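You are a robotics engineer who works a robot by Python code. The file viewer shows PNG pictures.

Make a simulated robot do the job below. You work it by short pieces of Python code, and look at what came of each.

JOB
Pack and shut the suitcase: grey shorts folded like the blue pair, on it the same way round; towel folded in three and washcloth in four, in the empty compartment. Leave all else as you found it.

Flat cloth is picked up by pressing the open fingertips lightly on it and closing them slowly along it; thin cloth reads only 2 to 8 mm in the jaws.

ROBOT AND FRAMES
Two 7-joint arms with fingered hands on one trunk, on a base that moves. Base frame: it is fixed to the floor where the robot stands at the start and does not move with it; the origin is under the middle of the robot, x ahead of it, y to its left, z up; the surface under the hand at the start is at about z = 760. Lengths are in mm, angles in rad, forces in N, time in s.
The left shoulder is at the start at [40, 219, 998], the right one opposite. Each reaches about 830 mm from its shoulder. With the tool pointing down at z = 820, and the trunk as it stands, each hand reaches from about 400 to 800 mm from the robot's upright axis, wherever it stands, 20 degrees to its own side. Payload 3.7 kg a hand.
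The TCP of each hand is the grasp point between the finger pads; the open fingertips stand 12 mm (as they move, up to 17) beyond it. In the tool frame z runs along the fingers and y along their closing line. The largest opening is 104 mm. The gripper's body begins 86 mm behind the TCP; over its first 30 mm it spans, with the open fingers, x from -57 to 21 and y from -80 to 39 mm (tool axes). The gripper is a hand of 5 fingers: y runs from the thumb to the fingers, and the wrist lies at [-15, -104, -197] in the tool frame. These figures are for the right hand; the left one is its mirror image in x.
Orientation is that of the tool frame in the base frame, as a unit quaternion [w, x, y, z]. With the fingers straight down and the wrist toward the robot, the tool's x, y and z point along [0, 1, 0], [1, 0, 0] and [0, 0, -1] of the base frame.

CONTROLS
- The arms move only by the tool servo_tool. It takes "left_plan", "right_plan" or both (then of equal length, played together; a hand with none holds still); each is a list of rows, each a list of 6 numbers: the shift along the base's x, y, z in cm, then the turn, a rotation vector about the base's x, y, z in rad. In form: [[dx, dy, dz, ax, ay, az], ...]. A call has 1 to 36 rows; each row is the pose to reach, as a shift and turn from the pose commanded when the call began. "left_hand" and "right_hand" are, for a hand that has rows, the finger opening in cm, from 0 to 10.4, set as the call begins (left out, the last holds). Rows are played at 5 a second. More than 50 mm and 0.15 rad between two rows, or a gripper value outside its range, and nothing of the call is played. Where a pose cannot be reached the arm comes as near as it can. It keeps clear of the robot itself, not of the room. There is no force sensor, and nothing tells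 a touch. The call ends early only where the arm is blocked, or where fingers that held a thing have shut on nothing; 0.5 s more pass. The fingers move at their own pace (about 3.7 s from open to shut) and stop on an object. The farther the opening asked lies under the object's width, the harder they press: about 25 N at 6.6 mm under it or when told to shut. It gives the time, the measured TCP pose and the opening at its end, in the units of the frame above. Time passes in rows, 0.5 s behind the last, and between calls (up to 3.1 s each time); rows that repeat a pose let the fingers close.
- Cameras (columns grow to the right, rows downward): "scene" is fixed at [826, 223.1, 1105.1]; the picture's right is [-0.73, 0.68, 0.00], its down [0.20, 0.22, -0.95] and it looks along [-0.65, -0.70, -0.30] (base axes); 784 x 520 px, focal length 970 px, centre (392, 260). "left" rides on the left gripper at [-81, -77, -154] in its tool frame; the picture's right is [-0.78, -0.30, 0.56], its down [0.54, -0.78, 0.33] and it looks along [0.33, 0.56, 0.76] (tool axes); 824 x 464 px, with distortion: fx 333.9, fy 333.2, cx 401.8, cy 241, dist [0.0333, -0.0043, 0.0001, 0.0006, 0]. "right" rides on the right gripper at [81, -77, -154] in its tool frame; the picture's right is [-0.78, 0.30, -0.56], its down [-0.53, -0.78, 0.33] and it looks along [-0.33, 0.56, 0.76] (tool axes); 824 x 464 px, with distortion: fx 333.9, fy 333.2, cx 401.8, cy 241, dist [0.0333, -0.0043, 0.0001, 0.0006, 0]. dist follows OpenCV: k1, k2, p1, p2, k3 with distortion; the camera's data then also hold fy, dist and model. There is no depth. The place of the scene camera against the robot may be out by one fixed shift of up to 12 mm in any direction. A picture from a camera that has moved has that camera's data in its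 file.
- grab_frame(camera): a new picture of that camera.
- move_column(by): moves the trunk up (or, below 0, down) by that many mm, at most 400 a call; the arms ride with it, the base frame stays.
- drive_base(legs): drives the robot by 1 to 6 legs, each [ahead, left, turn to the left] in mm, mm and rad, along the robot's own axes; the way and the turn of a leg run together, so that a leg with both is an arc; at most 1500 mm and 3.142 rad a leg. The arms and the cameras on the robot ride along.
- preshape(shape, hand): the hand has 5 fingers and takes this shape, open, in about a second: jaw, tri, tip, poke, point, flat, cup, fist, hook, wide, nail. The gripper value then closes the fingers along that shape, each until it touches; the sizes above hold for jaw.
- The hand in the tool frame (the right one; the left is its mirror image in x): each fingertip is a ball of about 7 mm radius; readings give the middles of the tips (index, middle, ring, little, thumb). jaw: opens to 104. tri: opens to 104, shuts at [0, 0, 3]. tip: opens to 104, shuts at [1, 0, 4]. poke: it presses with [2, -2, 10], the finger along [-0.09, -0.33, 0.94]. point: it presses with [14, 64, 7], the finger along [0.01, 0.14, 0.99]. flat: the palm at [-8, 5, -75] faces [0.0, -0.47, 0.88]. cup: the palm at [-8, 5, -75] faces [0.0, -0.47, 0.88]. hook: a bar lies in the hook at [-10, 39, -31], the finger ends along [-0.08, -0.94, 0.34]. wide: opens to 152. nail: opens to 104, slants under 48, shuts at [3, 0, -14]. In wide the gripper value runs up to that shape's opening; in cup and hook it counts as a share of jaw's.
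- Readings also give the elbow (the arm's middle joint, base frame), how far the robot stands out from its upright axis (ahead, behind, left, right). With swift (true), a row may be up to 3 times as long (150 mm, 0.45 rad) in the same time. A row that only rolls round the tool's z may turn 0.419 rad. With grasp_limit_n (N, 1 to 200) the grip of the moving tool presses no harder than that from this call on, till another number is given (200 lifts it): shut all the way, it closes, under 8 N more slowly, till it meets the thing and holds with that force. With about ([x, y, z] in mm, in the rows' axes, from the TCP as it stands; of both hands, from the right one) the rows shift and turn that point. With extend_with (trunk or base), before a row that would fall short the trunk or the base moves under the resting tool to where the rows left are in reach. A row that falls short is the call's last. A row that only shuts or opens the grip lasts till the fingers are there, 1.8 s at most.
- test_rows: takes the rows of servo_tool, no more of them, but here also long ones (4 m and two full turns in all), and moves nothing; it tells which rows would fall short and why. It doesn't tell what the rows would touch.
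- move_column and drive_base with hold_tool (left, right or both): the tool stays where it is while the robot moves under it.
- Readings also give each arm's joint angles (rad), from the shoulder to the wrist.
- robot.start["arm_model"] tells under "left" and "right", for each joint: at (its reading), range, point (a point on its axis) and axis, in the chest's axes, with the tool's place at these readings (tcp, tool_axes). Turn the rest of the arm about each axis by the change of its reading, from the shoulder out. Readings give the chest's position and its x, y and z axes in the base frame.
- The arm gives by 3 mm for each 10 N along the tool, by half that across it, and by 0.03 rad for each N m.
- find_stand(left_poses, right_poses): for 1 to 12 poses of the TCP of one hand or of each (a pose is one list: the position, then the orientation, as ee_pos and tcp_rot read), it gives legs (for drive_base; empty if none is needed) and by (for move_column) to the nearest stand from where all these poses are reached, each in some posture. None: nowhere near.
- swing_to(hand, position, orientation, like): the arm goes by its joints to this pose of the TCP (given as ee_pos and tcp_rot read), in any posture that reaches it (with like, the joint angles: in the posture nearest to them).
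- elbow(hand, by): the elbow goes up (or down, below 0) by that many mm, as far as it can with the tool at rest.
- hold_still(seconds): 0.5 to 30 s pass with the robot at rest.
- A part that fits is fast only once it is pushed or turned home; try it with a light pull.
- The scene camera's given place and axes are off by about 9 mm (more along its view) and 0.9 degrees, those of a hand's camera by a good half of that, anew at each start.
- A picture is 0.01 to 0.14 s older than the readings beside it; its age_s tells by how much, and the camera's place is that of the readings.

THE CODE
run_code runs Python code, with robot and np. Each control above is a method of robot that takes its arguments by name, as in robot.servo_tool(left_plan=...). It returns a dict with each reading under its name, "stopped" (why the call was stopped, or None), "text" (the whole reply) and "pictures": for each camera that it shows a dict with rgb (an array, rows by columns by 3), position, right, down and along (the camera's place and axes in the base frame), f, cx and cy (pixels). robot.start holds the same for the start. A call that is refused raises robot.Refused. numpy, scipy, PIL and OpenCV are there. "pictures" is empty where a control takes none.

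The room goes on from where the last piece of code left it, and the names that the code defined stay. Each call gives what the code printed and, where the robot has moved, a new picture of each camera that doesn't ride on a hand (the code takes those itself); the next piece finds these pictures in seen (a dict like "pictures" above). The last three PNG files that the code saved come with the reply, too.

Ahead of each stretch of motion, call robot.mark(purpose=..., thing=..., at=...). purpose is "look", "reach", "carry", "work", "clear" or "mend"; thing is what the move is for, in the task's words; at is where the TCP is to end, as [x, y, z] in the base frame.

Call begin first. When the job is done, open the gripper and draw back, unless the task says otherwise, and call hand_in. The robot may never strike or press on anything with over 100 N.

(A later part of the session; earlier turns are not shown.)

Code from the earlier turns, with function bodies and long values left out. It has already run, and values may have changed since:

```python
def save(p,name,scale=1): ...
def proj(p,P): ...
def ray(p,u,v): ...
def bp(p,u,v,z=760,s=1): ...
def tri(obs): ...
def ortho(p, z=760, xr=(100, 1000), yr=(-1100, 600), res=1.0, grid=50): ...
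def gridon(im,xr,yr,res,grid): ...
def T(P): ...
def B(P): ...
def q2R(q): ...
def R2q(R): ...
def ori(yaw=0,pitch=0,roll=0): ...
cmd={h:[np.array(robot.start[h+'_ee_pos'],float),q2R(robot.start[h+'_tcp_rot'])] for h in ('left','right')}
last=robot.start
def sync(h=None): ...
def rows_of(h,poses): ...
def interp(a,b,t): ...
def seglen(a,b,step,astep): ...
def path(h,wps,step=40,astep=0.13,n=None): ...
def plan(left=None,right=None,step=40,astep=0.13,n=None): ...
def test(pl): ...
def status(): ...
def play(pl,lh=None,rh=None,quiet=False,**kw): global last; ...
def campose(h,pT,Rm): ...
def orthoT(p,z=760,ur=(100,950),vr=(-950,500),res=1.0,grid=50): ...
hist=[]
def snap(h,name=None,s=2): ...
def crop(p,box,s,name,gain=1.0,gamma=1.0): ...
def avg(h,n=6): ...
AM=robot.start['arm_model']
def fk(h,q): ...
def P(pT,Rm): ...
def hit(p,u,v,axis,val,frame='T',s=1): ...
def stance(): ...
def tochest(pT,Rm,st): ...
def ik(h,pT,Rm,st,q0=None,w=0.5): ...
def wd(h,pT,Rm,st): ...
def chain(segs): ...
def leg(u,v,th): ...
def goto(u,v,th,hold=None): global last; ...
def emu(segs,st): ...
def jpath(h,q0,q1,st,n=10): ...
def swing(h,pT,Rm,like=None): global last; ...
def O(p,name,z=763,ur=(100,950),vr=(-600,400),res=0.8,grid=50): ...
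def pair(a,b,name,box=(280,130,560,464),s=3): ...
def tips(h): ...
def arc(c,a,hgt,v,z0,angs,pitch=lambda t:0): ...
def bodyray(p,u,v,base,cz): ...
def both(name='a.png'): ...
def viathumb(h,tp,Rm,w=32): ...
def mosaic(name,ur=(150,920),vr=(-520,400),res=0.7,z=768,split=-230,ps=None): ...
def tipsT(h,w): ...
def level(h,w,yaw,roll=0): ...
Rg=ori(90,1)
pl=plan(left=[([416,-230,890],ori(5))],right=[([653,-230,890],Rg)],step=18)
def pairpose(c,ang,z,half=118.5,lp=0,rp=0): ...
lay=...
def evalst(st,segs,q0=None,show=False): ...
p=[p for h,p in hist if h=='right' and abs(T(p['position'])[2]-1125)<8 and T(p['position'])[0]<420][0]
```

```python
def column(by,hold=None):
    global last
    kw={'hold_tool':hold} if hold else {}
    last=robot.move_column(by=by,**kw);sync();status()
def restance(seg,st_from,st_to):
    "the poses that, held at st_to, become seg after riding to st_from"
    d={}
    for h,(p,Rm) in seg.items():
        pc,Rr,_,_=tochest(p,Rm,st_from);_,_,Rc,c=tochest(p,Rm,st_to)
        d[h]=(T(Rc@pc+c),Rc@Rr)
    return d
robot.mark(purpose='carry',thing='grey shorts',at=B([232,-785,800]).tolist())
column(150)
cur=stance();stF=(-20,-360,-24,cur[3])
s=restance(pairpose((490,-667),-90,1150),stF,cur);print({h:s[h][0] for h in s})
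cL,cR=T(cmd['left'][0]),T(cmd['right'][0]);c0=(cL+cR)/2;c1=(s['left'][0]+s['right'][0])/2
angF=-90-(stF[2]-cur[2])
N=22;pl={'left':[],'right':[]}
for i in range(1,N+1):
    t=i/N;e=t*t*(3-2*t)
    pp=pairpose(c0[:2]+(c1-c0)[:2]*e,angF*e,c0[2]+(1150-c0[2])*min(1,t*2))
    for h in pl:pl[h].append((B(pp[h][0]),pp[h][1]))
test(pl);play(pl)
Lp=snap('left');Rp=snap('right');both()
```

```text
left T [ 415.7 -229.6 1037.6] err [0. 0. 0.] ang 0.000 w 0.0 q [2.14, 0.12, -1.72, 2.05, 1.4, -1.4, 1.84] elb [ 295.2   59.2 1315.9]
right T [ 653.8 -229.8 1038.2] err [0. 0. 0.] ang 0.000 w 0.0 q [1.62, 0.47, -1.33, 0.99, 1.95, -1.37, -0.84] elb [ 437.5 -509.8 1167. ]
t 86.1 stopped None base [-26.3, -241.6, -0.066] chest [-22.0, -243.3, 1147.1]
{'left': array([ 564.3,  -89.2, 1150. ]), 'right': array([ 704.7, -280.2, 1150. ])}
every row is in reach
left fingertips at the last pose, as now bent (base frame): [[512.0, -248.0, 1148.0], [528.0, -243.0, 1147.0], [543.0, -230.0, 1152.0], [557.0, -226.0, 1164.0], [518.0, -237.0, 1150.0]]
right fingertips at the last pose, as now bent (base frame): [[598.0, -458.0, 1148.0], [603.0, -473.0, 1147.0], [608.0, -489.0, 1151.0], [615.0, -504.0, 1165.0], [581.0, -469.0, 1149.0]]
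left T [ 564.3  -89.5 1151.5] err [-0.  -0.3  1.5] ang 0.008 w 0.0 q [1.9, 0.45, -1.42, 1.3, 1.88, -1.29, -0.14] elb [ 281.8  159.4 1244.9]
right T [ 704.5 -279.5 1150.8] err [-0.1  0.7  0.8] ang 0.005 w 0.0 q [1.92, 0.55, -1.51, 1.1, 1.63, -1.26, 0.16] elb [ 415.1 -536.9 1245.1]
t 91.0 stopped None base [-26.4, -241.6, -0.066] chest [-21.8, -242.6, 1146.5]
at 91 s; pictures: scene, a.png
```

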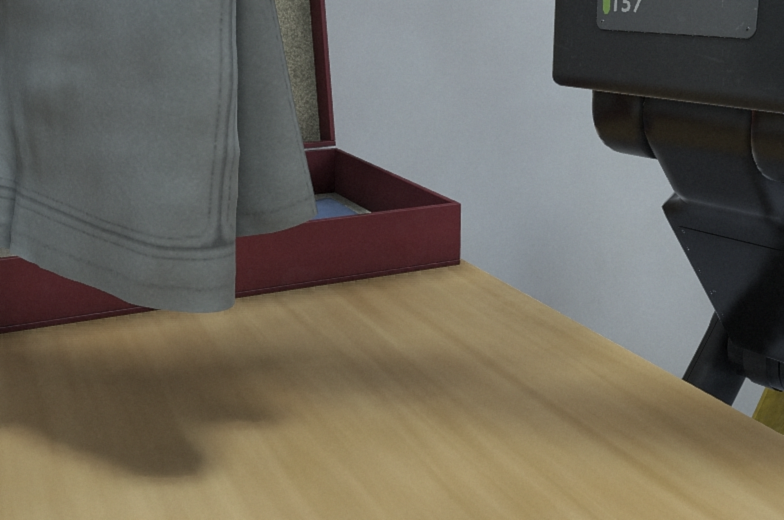

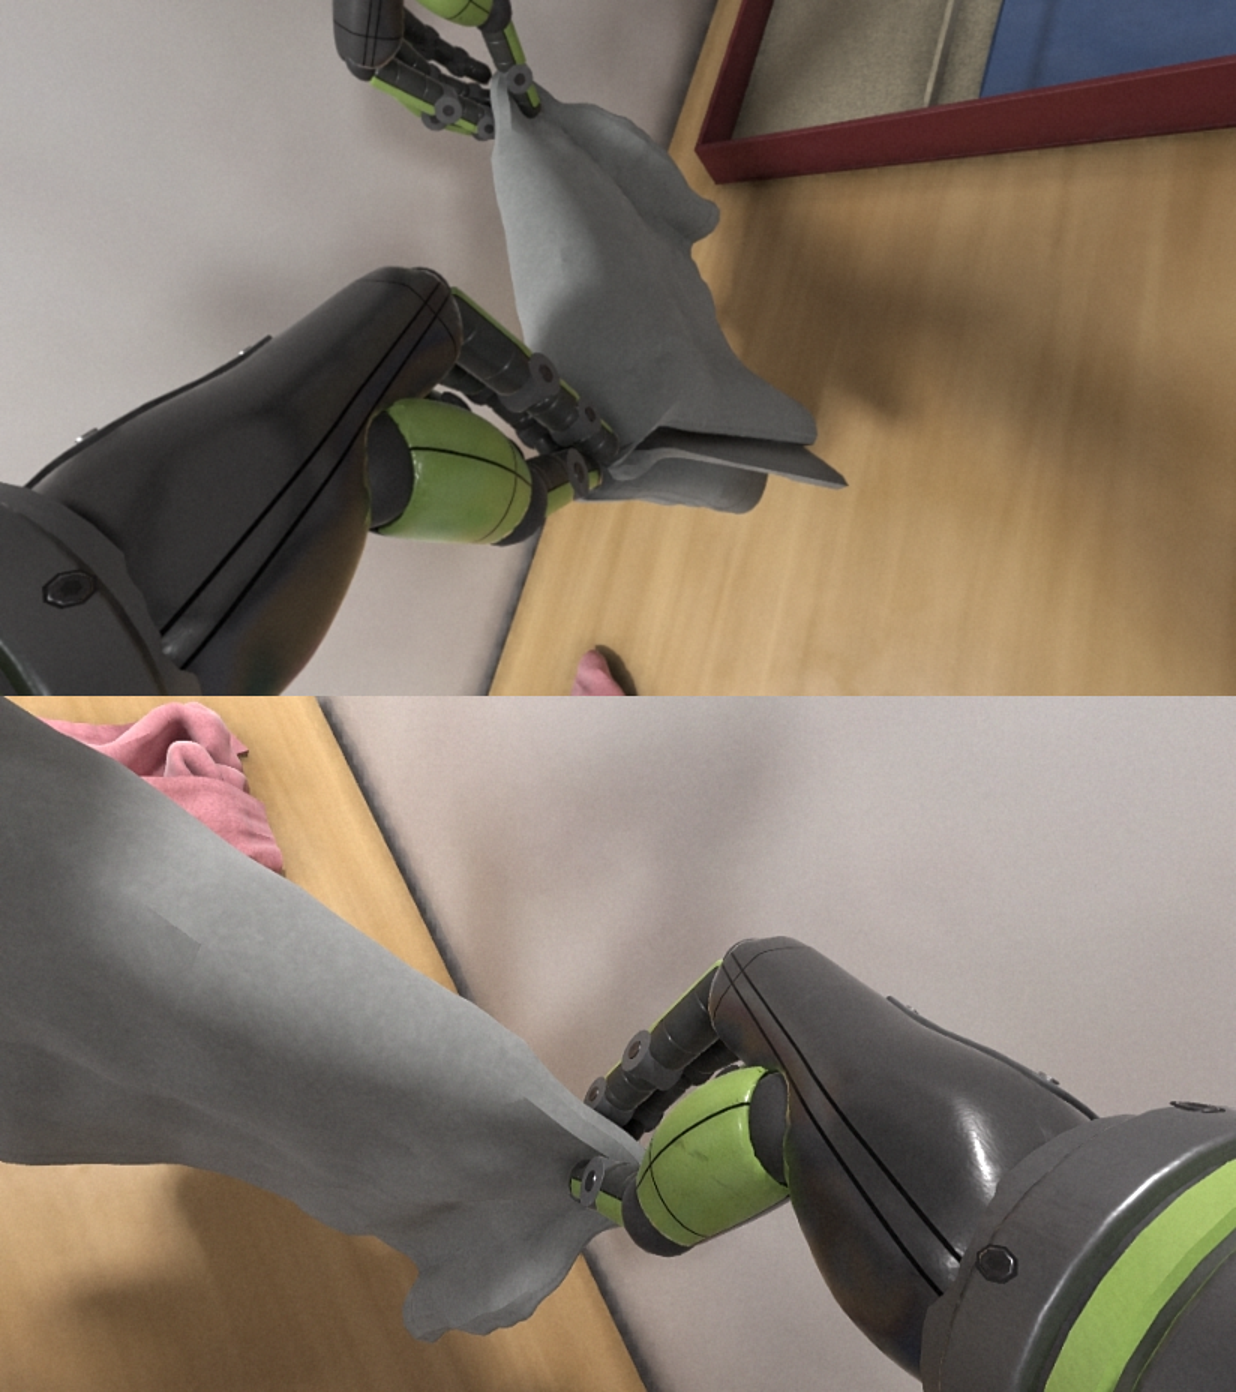

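```python
goto(-20,-360,-24)
Lp=snap('left');Rp=snap('right');both()
S3=avg('scene',3);crop(S3,(0,0,500,340),3,'b.png',gain=1.4)
```

```text
stance [ -21.6 -356.3  -24.5 1146.5] hands moved {'left': array([ -75.8, -459.7,    1.7]), 'right': array([-216.5, -504.7,    1.5])} None
left T [ 488.5 -549.  1151.7] err [0. 0. 0.] ang 0.000 w 0.0 q [1.9, 0.45, -1.42, 1.3, 1.88, -1.29, -0.15] elb [ 410.  -180.4 1245. ]
right T [ 488.2 -784.9 1151.5] err [0. 0. 0.] ang 0.000 w 0.0 q [1.92, 0.55, -1.51, 1.1, 1.63, -1.26, 0.16] elb [ 103.2 -819.5 1245. ]
t 95.0 stopped None base [-119.6, -336.3, -0.709] chest [-116.2, -342.3, 1146.5]
at 96 s; pictures: scene, a.png, b.png
```

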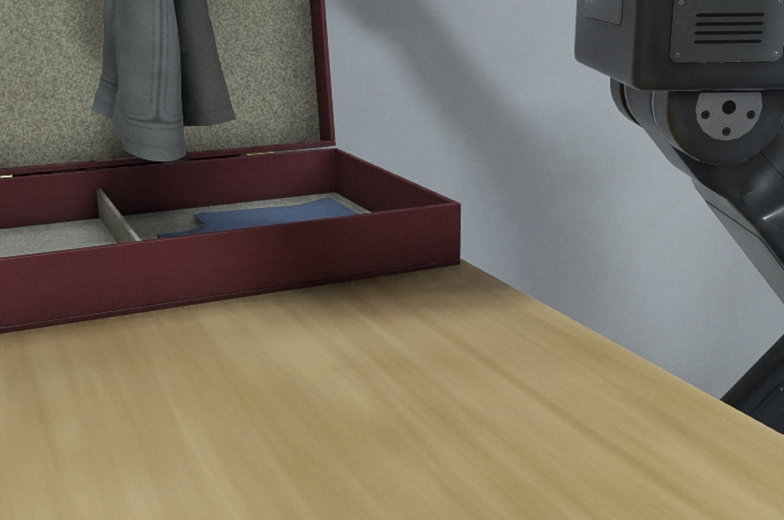

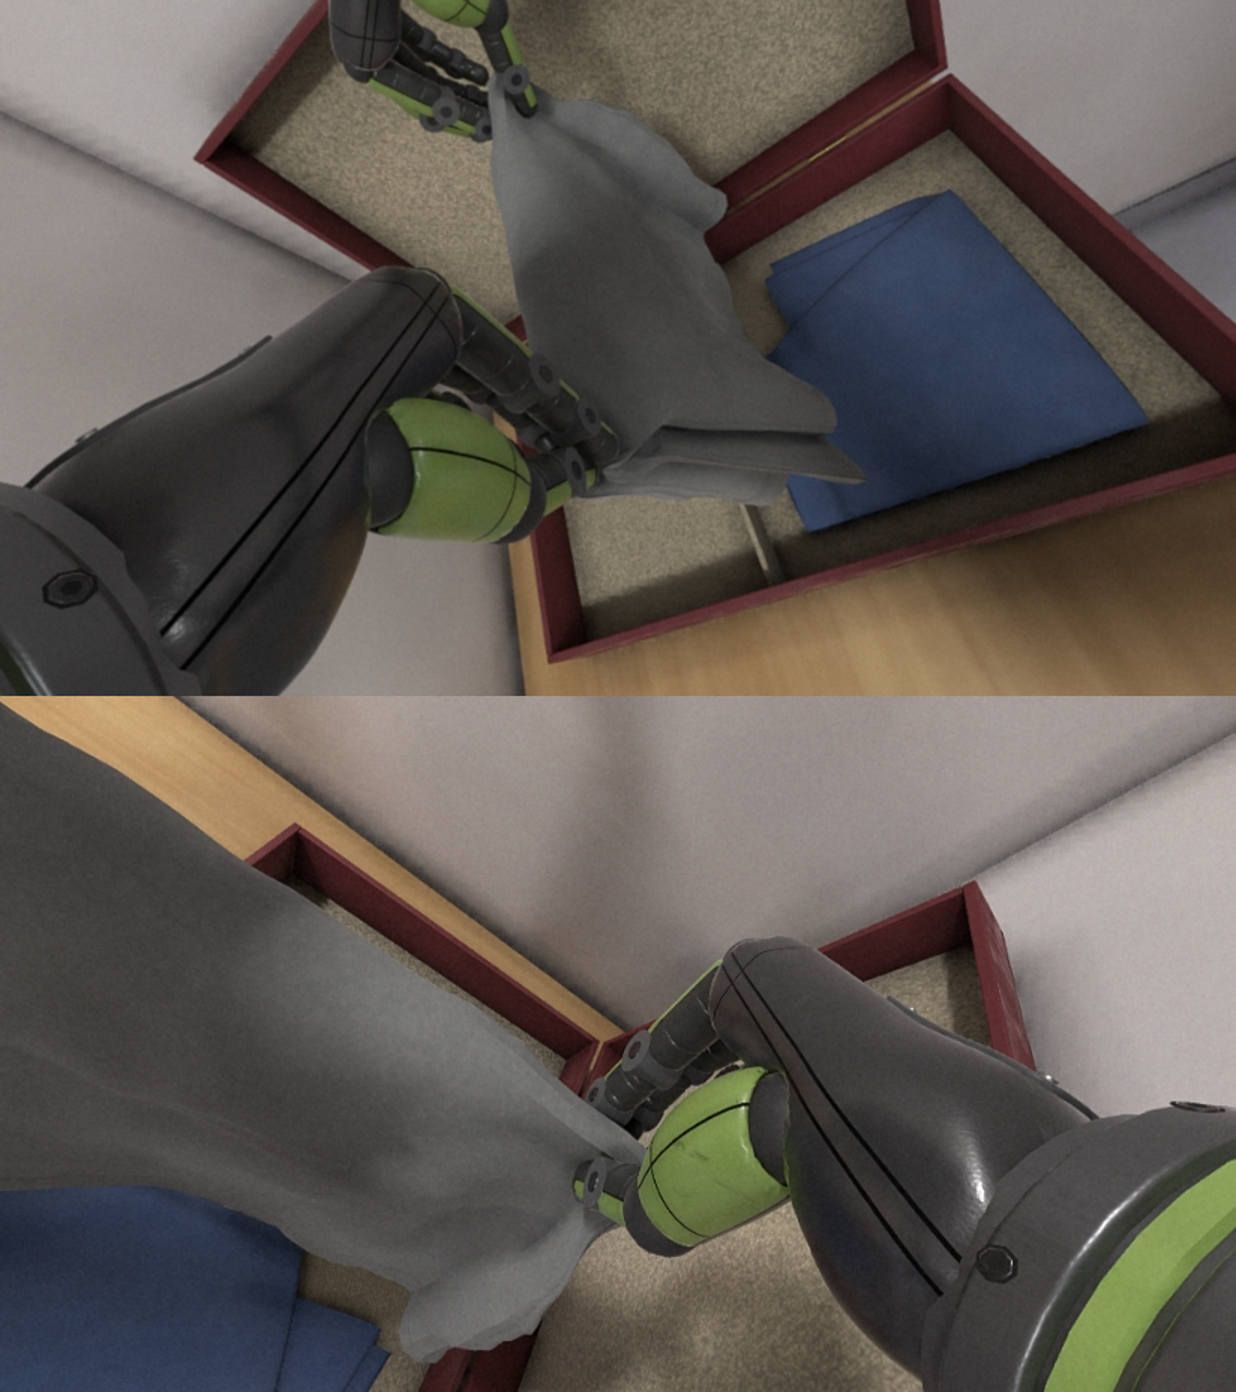

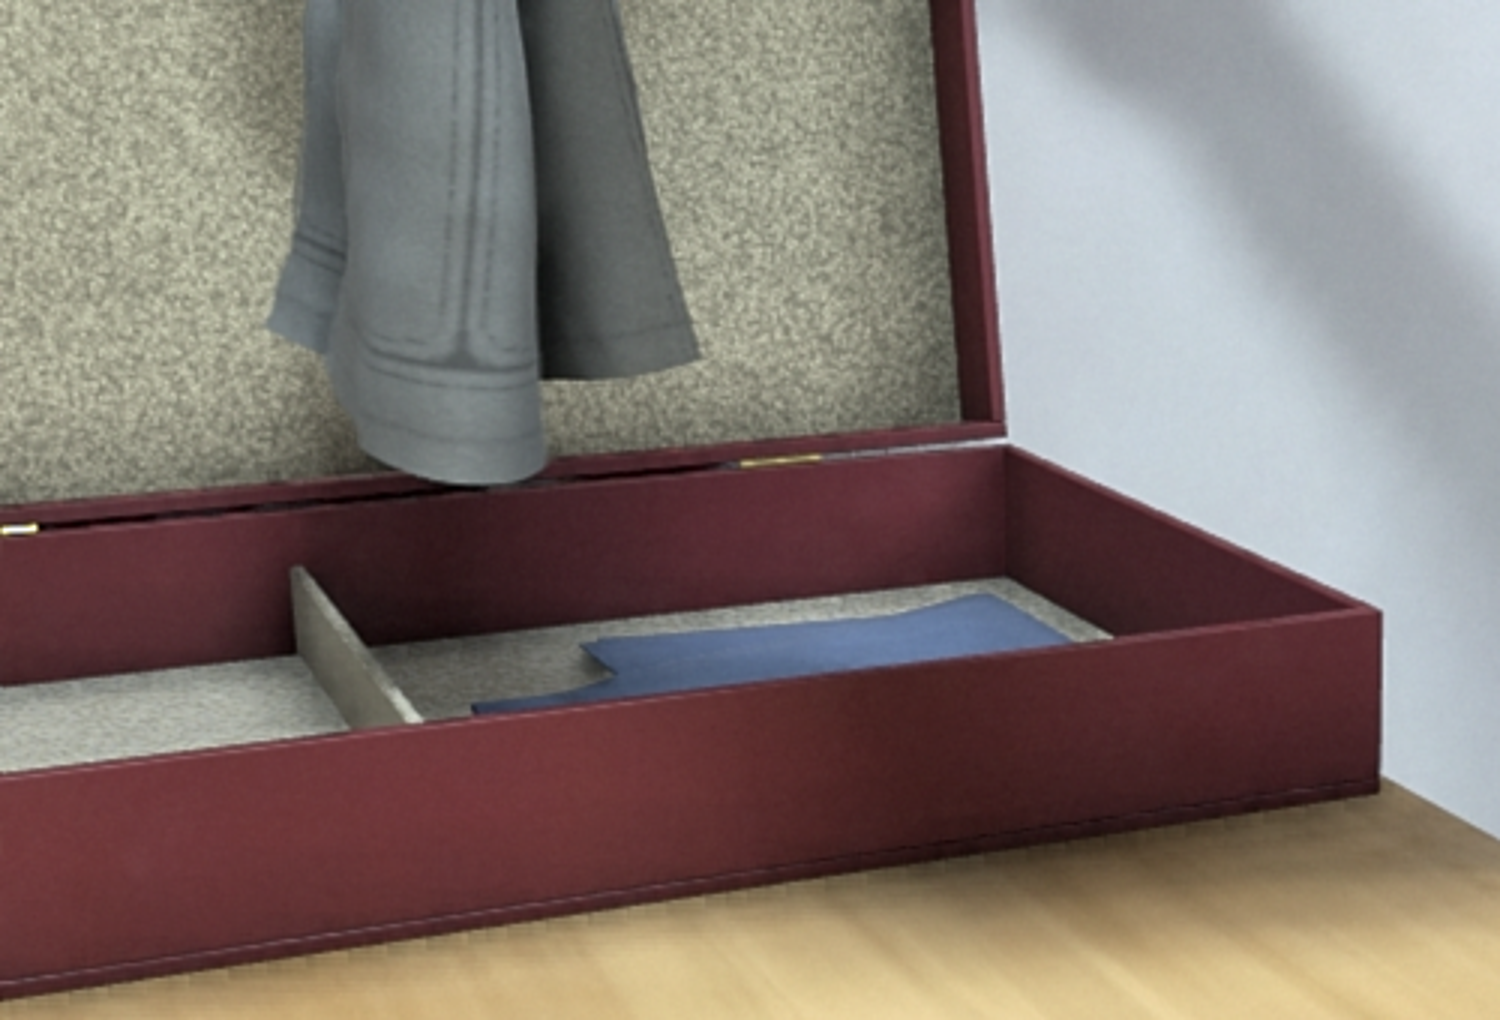

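```python
print(tips('right'),tips('left'))
def pp(u,z,v=-674,lp=0,rp=0,half=119.5): return pairpose((u,v),-90,z,half,lp,rp)
ws=[pp(545,1125,rp=5),pp(565,1085,rp=8),pp(560,1052,rp=8),pp(528,1018,rp=5),pp(490,990),pp(420,938)]
def play2(ws,step=18,astep=0.08,do=True,**kw):
    pl=plan(left=[w['left'] for w in ws],right=[w['right'] for w in ws],step=step,astep=astep)
    r=test(pl)
    if do and 'every row is in reach' in r['text']: play(pl,**kw)
    return pl
play2(ws)
Lp=snap('left');Rp=snap('right');both()
```

```text
[[ 490.  -779.  1148.7]
 [ 489.6 -795.1 1146.9]
 [ 490.1 -812.9 1150.7]
 [ 489.7 -827.5 1165.2]
 [ 471.4 -788.7 1149.7]] [[ 482.1 -551.2 1147.5]
 [ 499.7 -554.9 1145.5]
 [ 516.6 -546.3 1151. ]
 [ 531.3 -547.3 1164.2]
 [ 492.7 -544.8 1150.1]]
every row is in reach
left fingertips at the last pose, as now bent (base frame): [[243.0, -650.0, 934.0], [259.0, -658.0, 932.0], [277.0, -655.0, 938.0], [292.0, -659.0, 950.0], [255.0, -647.0, 936.0]]
right fingertips at the last pose, as now bent (base frame): [[186.0, -873.0, 935.0], [183.0, -889.0, 933.0], [177.0, -906.0, 937.0], [173.0, -920.0, 951.0], [166.0, -878.0, 935.0]]
left T [ 420.2 -554.5  938. ] err [ 0.2 -0.   0. ] ang 0.006 w 0.0 q [1.58, 0.56, -1.62, 1.77, 1.45, -0.89, 0.2] elb [ 424.4 -154.3 1149.9]
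right T [ 420.2 -792.7  937.7] err [ 0.2  0.8 -0.3] ang 0.003 w 0.0 q [1.59, 0.89, -1.64, 1.63, 1.33, -0.89, 0.41] elb [  26.2 -876.  1151.1]
t 102.2 stopped None base [-119.6, -336.3, -0.709] chest [-116.8, -342.0, 1146.5]
at 102 s; pictures: scene, a.png
```

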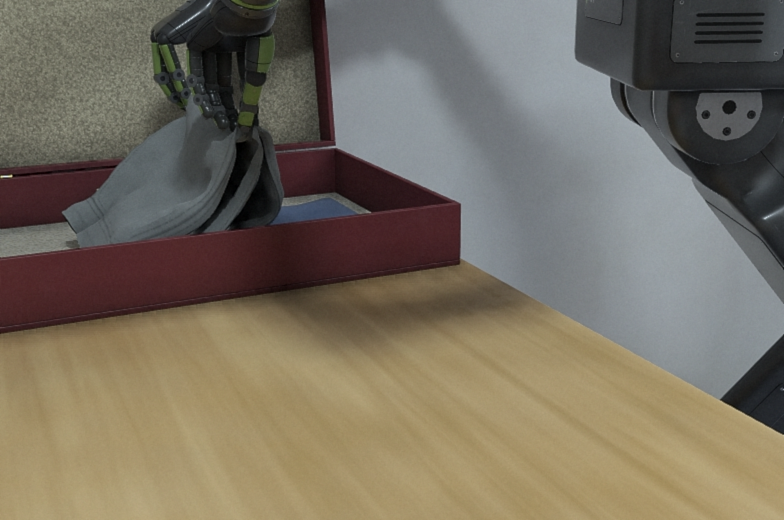

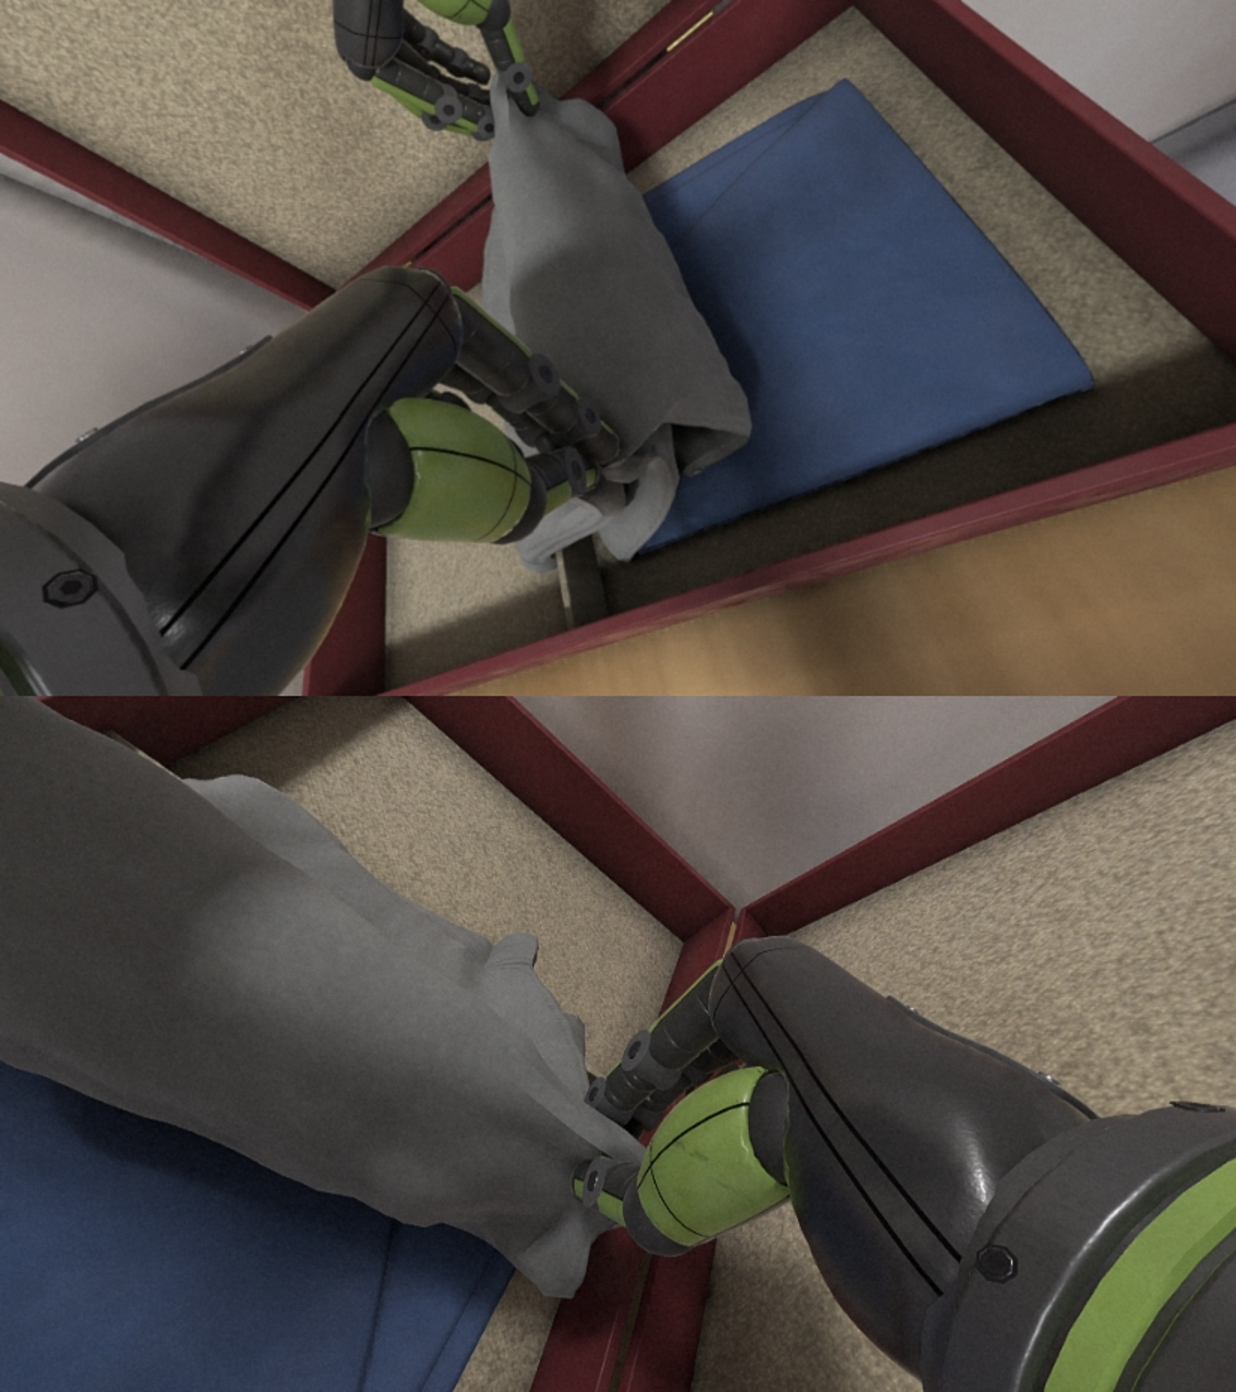

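```python
ws=[pp(350,908),pp(285,862,rp=-4),pp(248,826,rp=-6)]
play2(ws,step=16)
Lp=snap('left');Rp=snap('right');both()
S3=avg('scene',3);crop(S3,(40,60,480,280),3,'b.png',gain=1.4)
```

```text
every row is in reach
left fingertips at the last pose, as now bent (base frame): [[77.0, -602.0, 822.0], [94.0, -610.0, 820.0], [112.0, -607.0, 826.0], [126.0, -612.0, 838.0], [90.0, -599.0, 824.0]]
right fingertips at the last pose, as now bent (base frame): [[20.0, -825.0, 823.0], [18.0, -841.0, 819.0], [12.0, -858.0, 825.0], [9.0, -873.0, 839.0], [0.0, -830.0, 825.0]]
left T [ 248.4 -554.8  826.8] err [ 0.4 -0.3  0.8] ang 0.008 w 0.0 q [1.32, 0.38, -1.78, 2.13, 0.71, -1.0, 0.91] elb [ 414.3 -205.3 1067.9]
right T [ 248.5 -792.1  826.3] err [0.5 1.4 0.3] ang 0.009 w 0.0 q [1.38, 1.3, -1.76, 2.07, 1.05, -0.76, 0.54] elb [-106.5 -889.5 1123.2]
t 105.6 stopped None base [-119.6, -336.3, -0.709] chest [-118.3, -341.4, 1146.6]
at 106 s; pictures: scene, a.png, b.png
```

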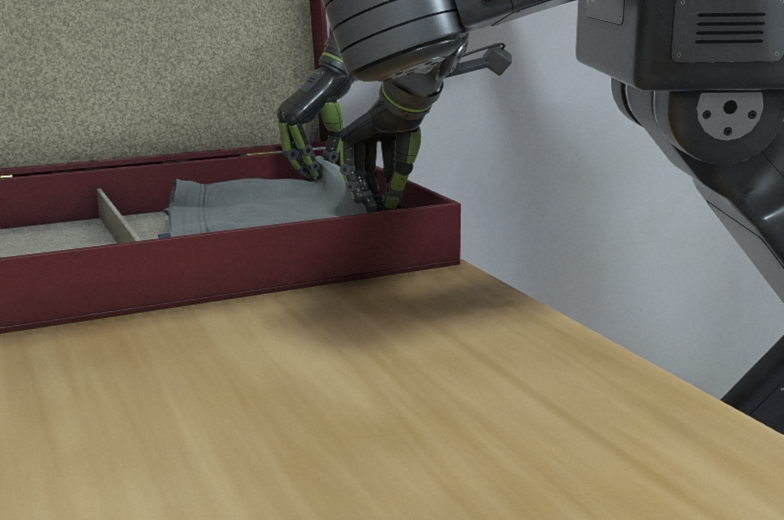

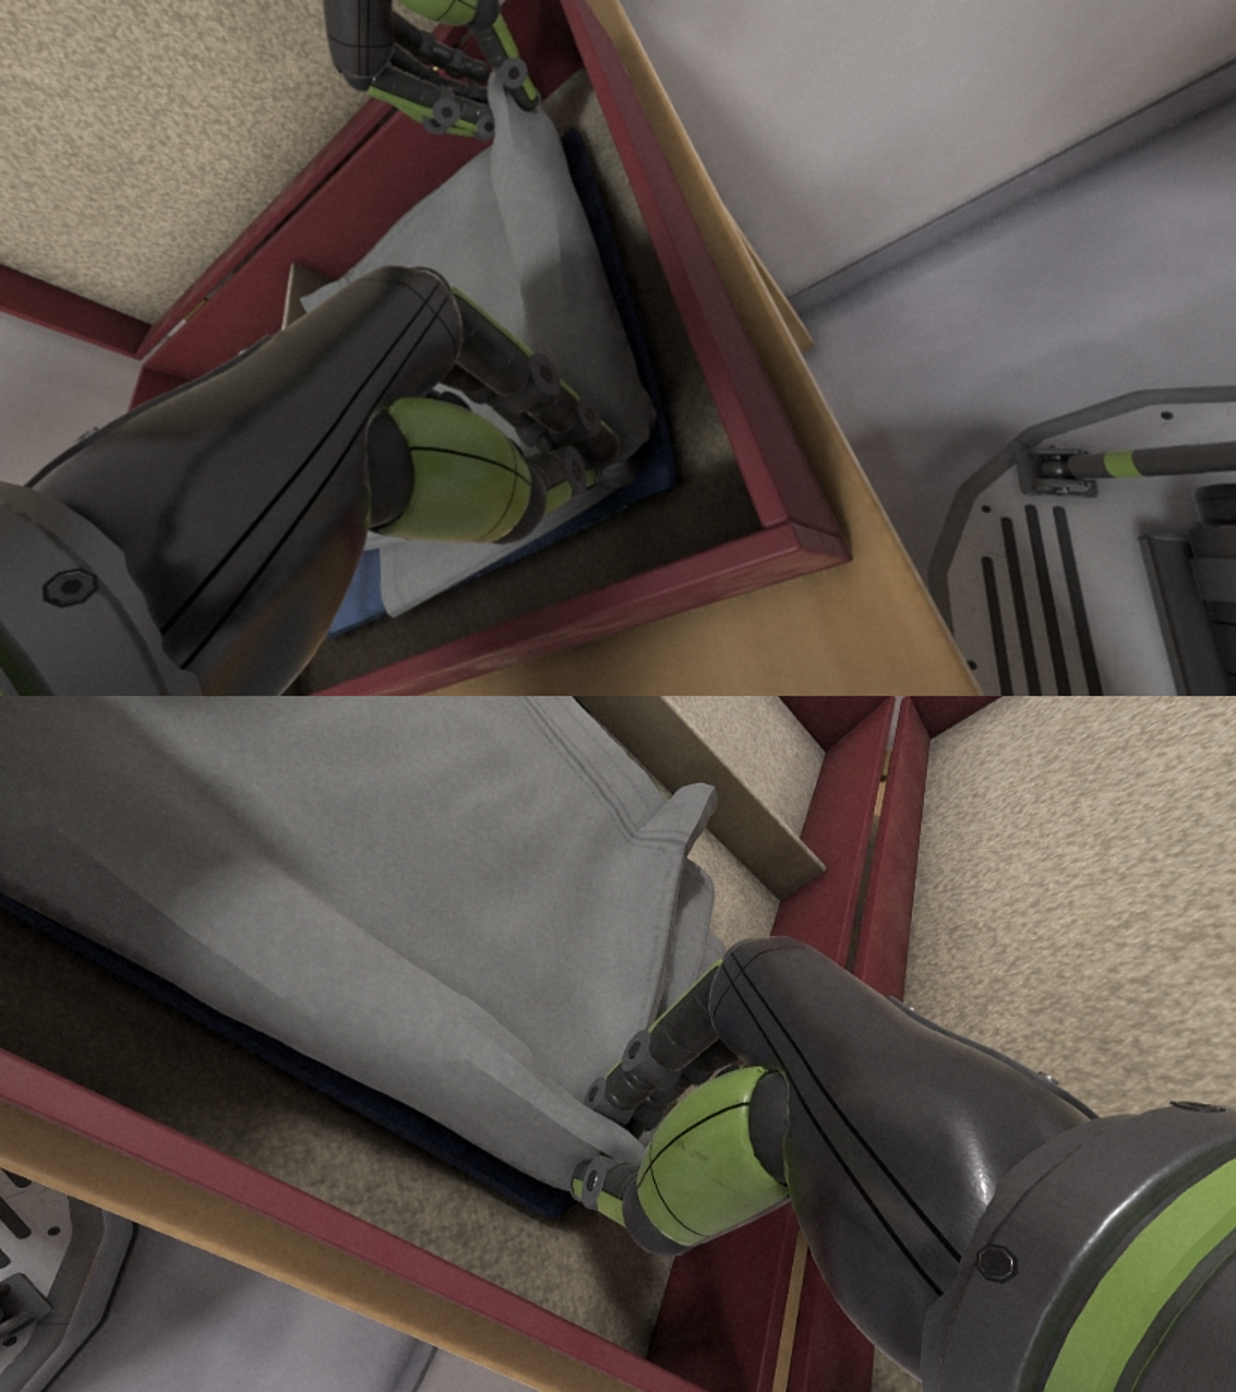

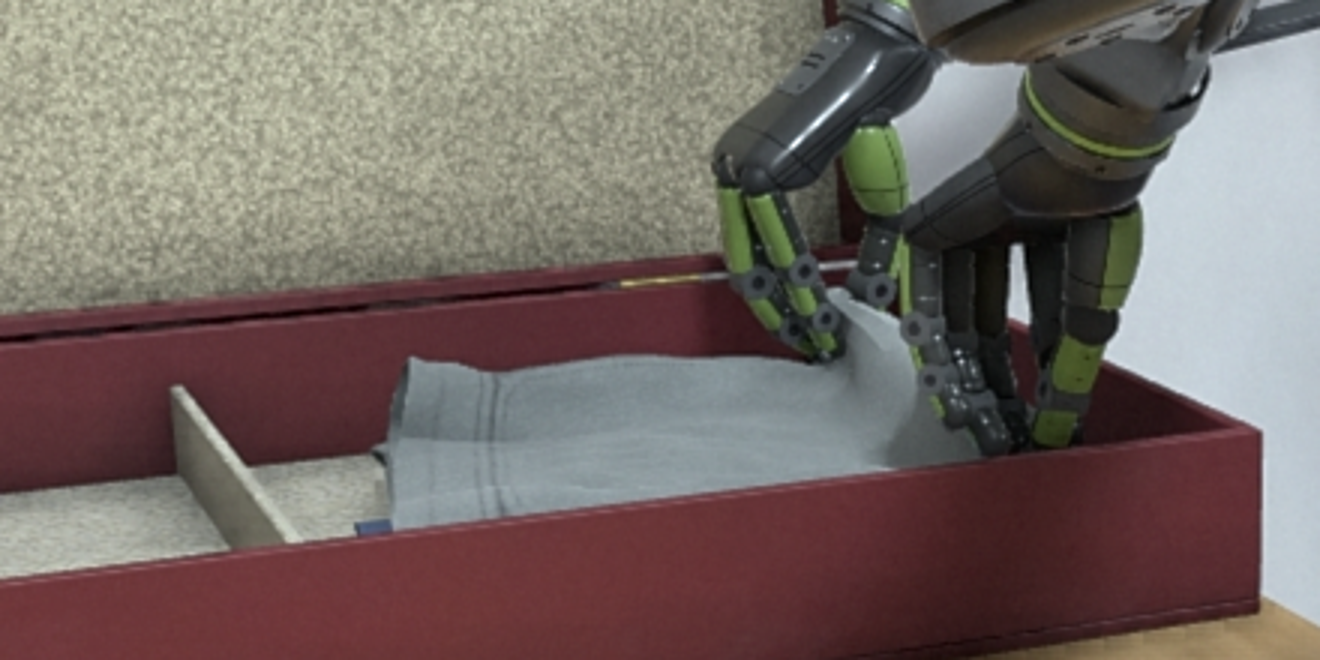

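```python
ws=[dict(left=([241,-556,812],ori(-85,-4)),right=([238,-794,815],ori(0,-5)))]
play2(ws,step=8,quiet=True)
robot.mark(purpose='clear',thing='grey shorts',at=B([330,-760,1000]).tolist())
n=7
pl={'left':[(B([241,-556-12*(i+1)/n,812+3*(i+1)/n]),ori(-85,-4)) for i in range(n)],'right':[(B([238+12*(i+1)/n,-794,815+4*(i+1)/n]),ori(0,-5)) for i in range(n)]}
play(pl,lh=30,rh=32,quiet=True)
ws=[dict(left=([243,-566,865],ori(-85,-4)),right=([250,-792,870],ori(0,-5))),
    dict(left=([340,-450,1000],ori(-60,-4)),right=([300,-750,1010],ori(-10,-5)))]
play2(ws,step=30,astep=0.12)
Lp=snap('left');Rp=snap('right');both()
S3=avg('scene',3);crop(S3,(40,60,480,280),3,'b.png',gain=1.4)
O(Rp,'c.png',ur=(150,650),vr=(-950,-450),res=0.5,z=790)
```

```text
every row is in reach
left fingertips at the last pose, as now bent (base frame): [[70.0, -601.0, 808.0], [87.0, -609.0, 806.0], [105.0, -606.0, 812.0], [119.0, -612.0, 824.0], [83.0, -599.0, 810.0]]
right fingertips at the last pose, as now bent (base frame): [[11.0, -823.0, 812.0], [8.0, -839.0, 808.0], [2.0, -855.0, 814.0], [-1.0, -871.0, 828.0], [-9.0, -827.0, 814.0]]
every row is in reach
left fingertips at the last pose, as now bent (base frame): [[201.0, -548.0, 995.0], [218.0, -545.0, 994.0], [234.0, -541.0, 998.0], [249.0, -542.0, 1010.0], [197.0, -504.0, 999.0]]
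right fingertips at the last pose, as now bent (base frame): [[103.0, -808.0, 1004.0], [95.0, -823.0, 1004.0], [88.0, -839.0, 1008.0], [85.0, -852.0, 1020.0], [58.0, -793.0, 1009.0]]
left T [ 340.3 -449.5 1000.3] err [0.3 0.5 0.3] ang 0.006 w 29.3 q [1.7, 0.76, -1.47, 2.33, 1.29, -1.31, 0.99] elb [ 410.7  -88.6 1180.1]
right T [ 299.9 -749.8 1010.1] err [-0.1  0.2  0.1] ang 0.006 w 31.6 q [1.79, 1.1, -1.58, 2.1, 1.36, -1.27, 0.79] elb [ -45.2 -889.4 1181. ]
t 110.5 stopped None base [-119.6, -336.3, -0.709] chest [-117.8, -341.1, 1145.9]
at 111 s; pictures: scene, a.png, b.png, c.png
```

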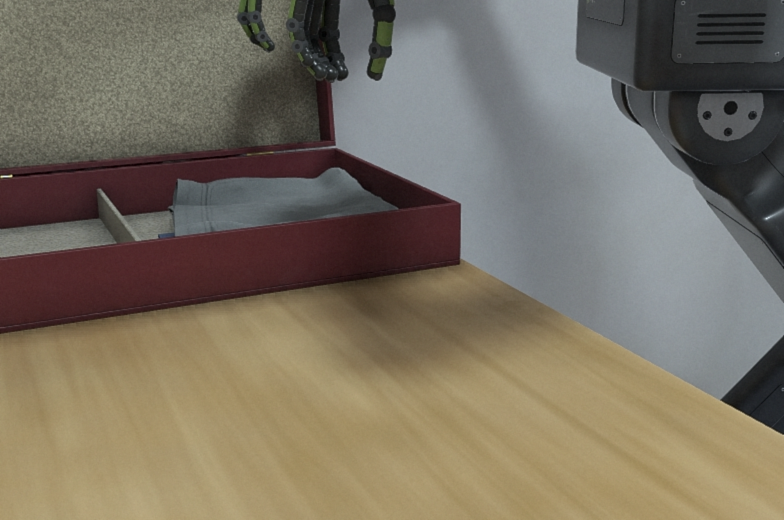

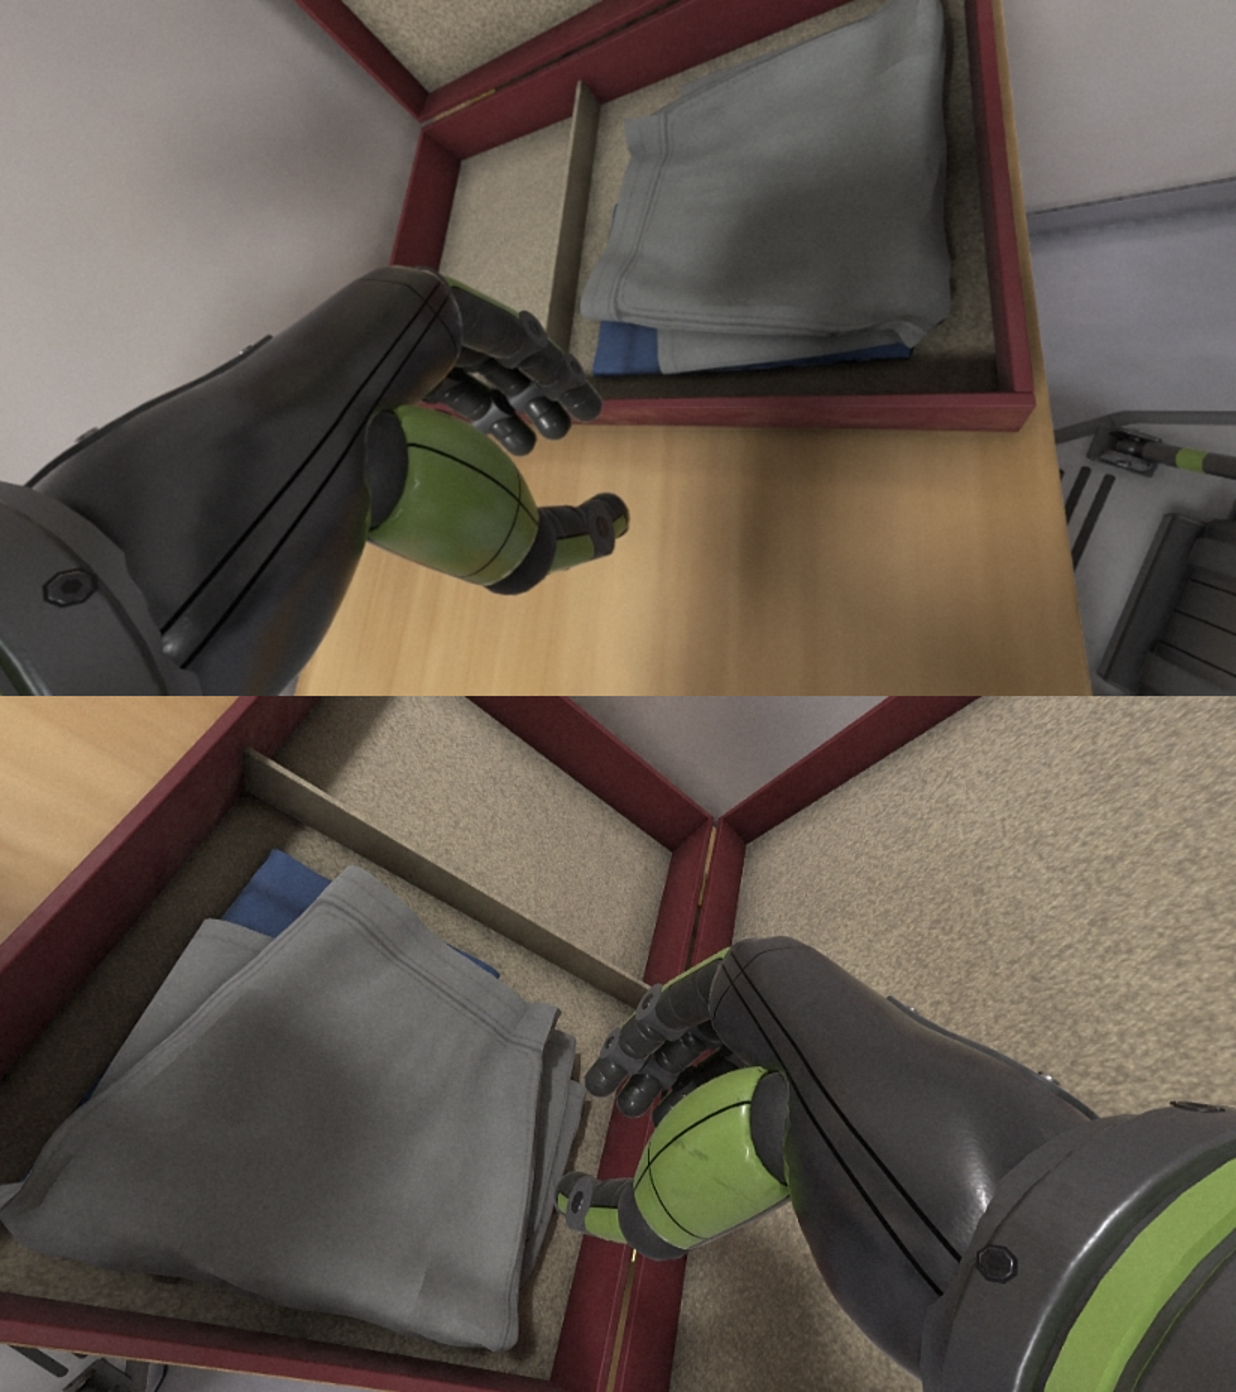

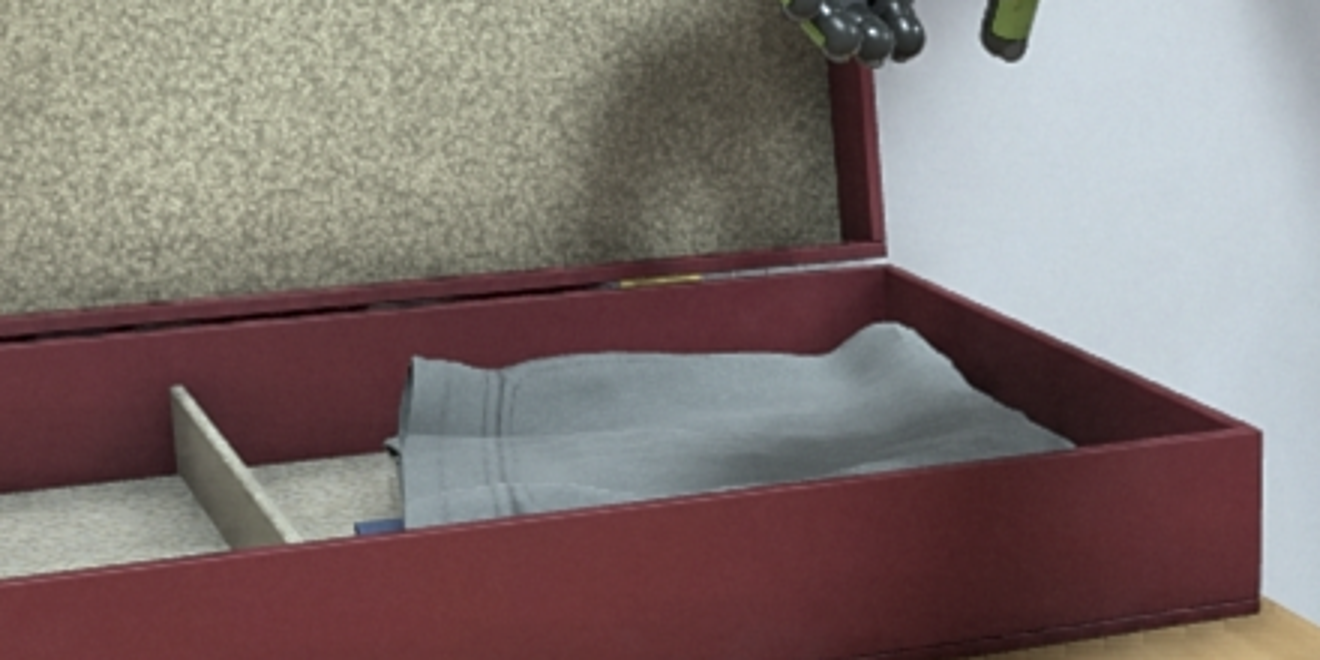

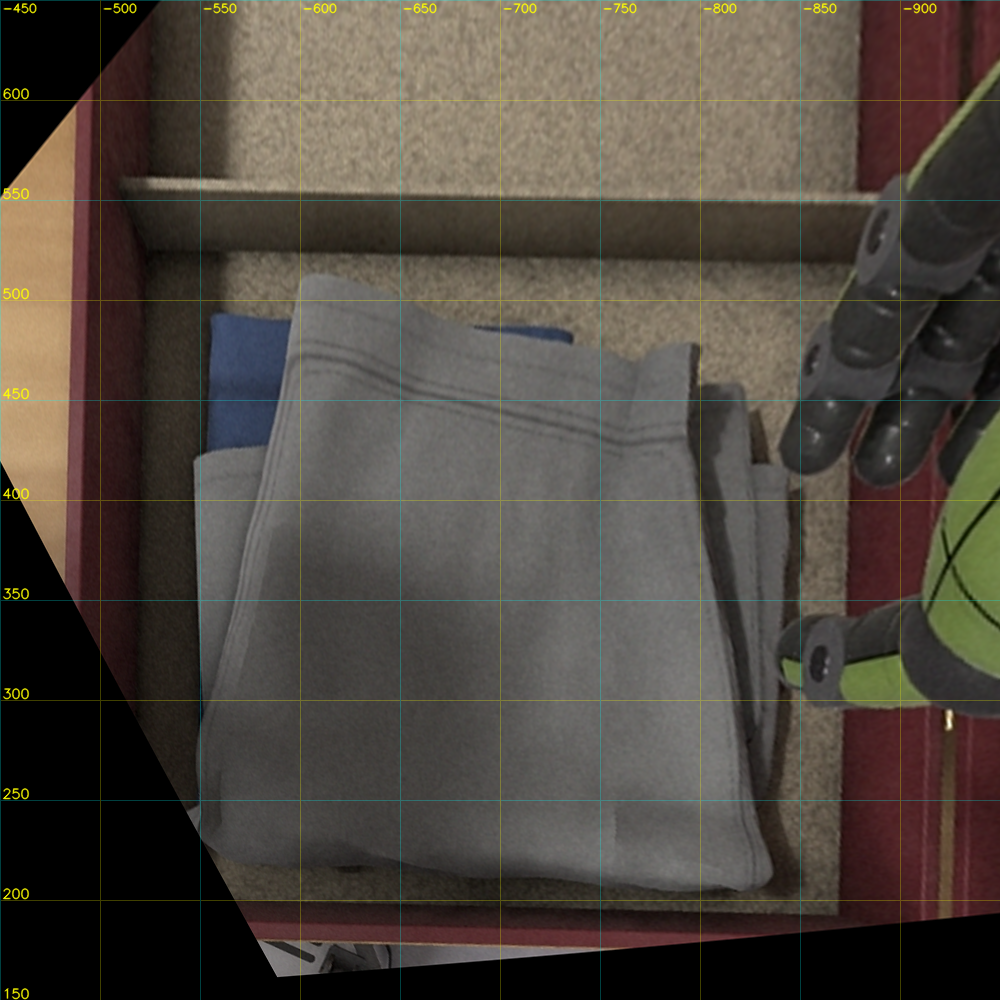

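```python
Lp=avg('left',4);Rp=avg('right',4)
crop(Lp,(360,50,660,290),4,'a.png',gain=1.7);crop(Rp,(110,70,410,310),4,'b.png',gain=1.7)
def triT(*obs):
    X,r=tri(obs);return T(X),r
print('waist centre',triT((Lp,584/1.5,312/1.5),(Rp,345/1.5,172/1.5)))
print('waist seam T',triT((Lp,617/1.5,312/1.5),(Rp,318/1.5,203/1.5)))
print('blue corner',triT((Lp,594/1.5,373/1.5),(Rp,275/1.5,154/1.5)))
print('hem inner',triT((Lp,660/1.5,373/1.5),(Rp,204/1.5,223/1.5)))
print('waist outer',triT((Lp,625/1.5,122/1.5),(Rp,556/1.5,312/1.5)))
```

```text
waist centre (array([ 497.8, -601.3,  807.2]), [array([1.9, 0. ]), array([ 0.7, -2.4])])
waist seam T (array([ 462.8, -596.8,  806.8]), [array([ 1.2, -0. ]), array([ 0.5, -1.5])])
blue corner (array([ 504.9, -551.9,  772.4]), [array([ 1.2, -0. ]), array([ 0.5, -1.6])])
hem inner (array([ 425.7, -544.1,  784.3]), [array([ 2.7, -0.1]), array([ 1.1, -3.3])])
waist outer (array([ 458.7, -781.9,  827.3]), [array([ 2. , -0.1]), array([ 0.8, -2.2])])
at 111 s; pictures: a.png, b.png
```

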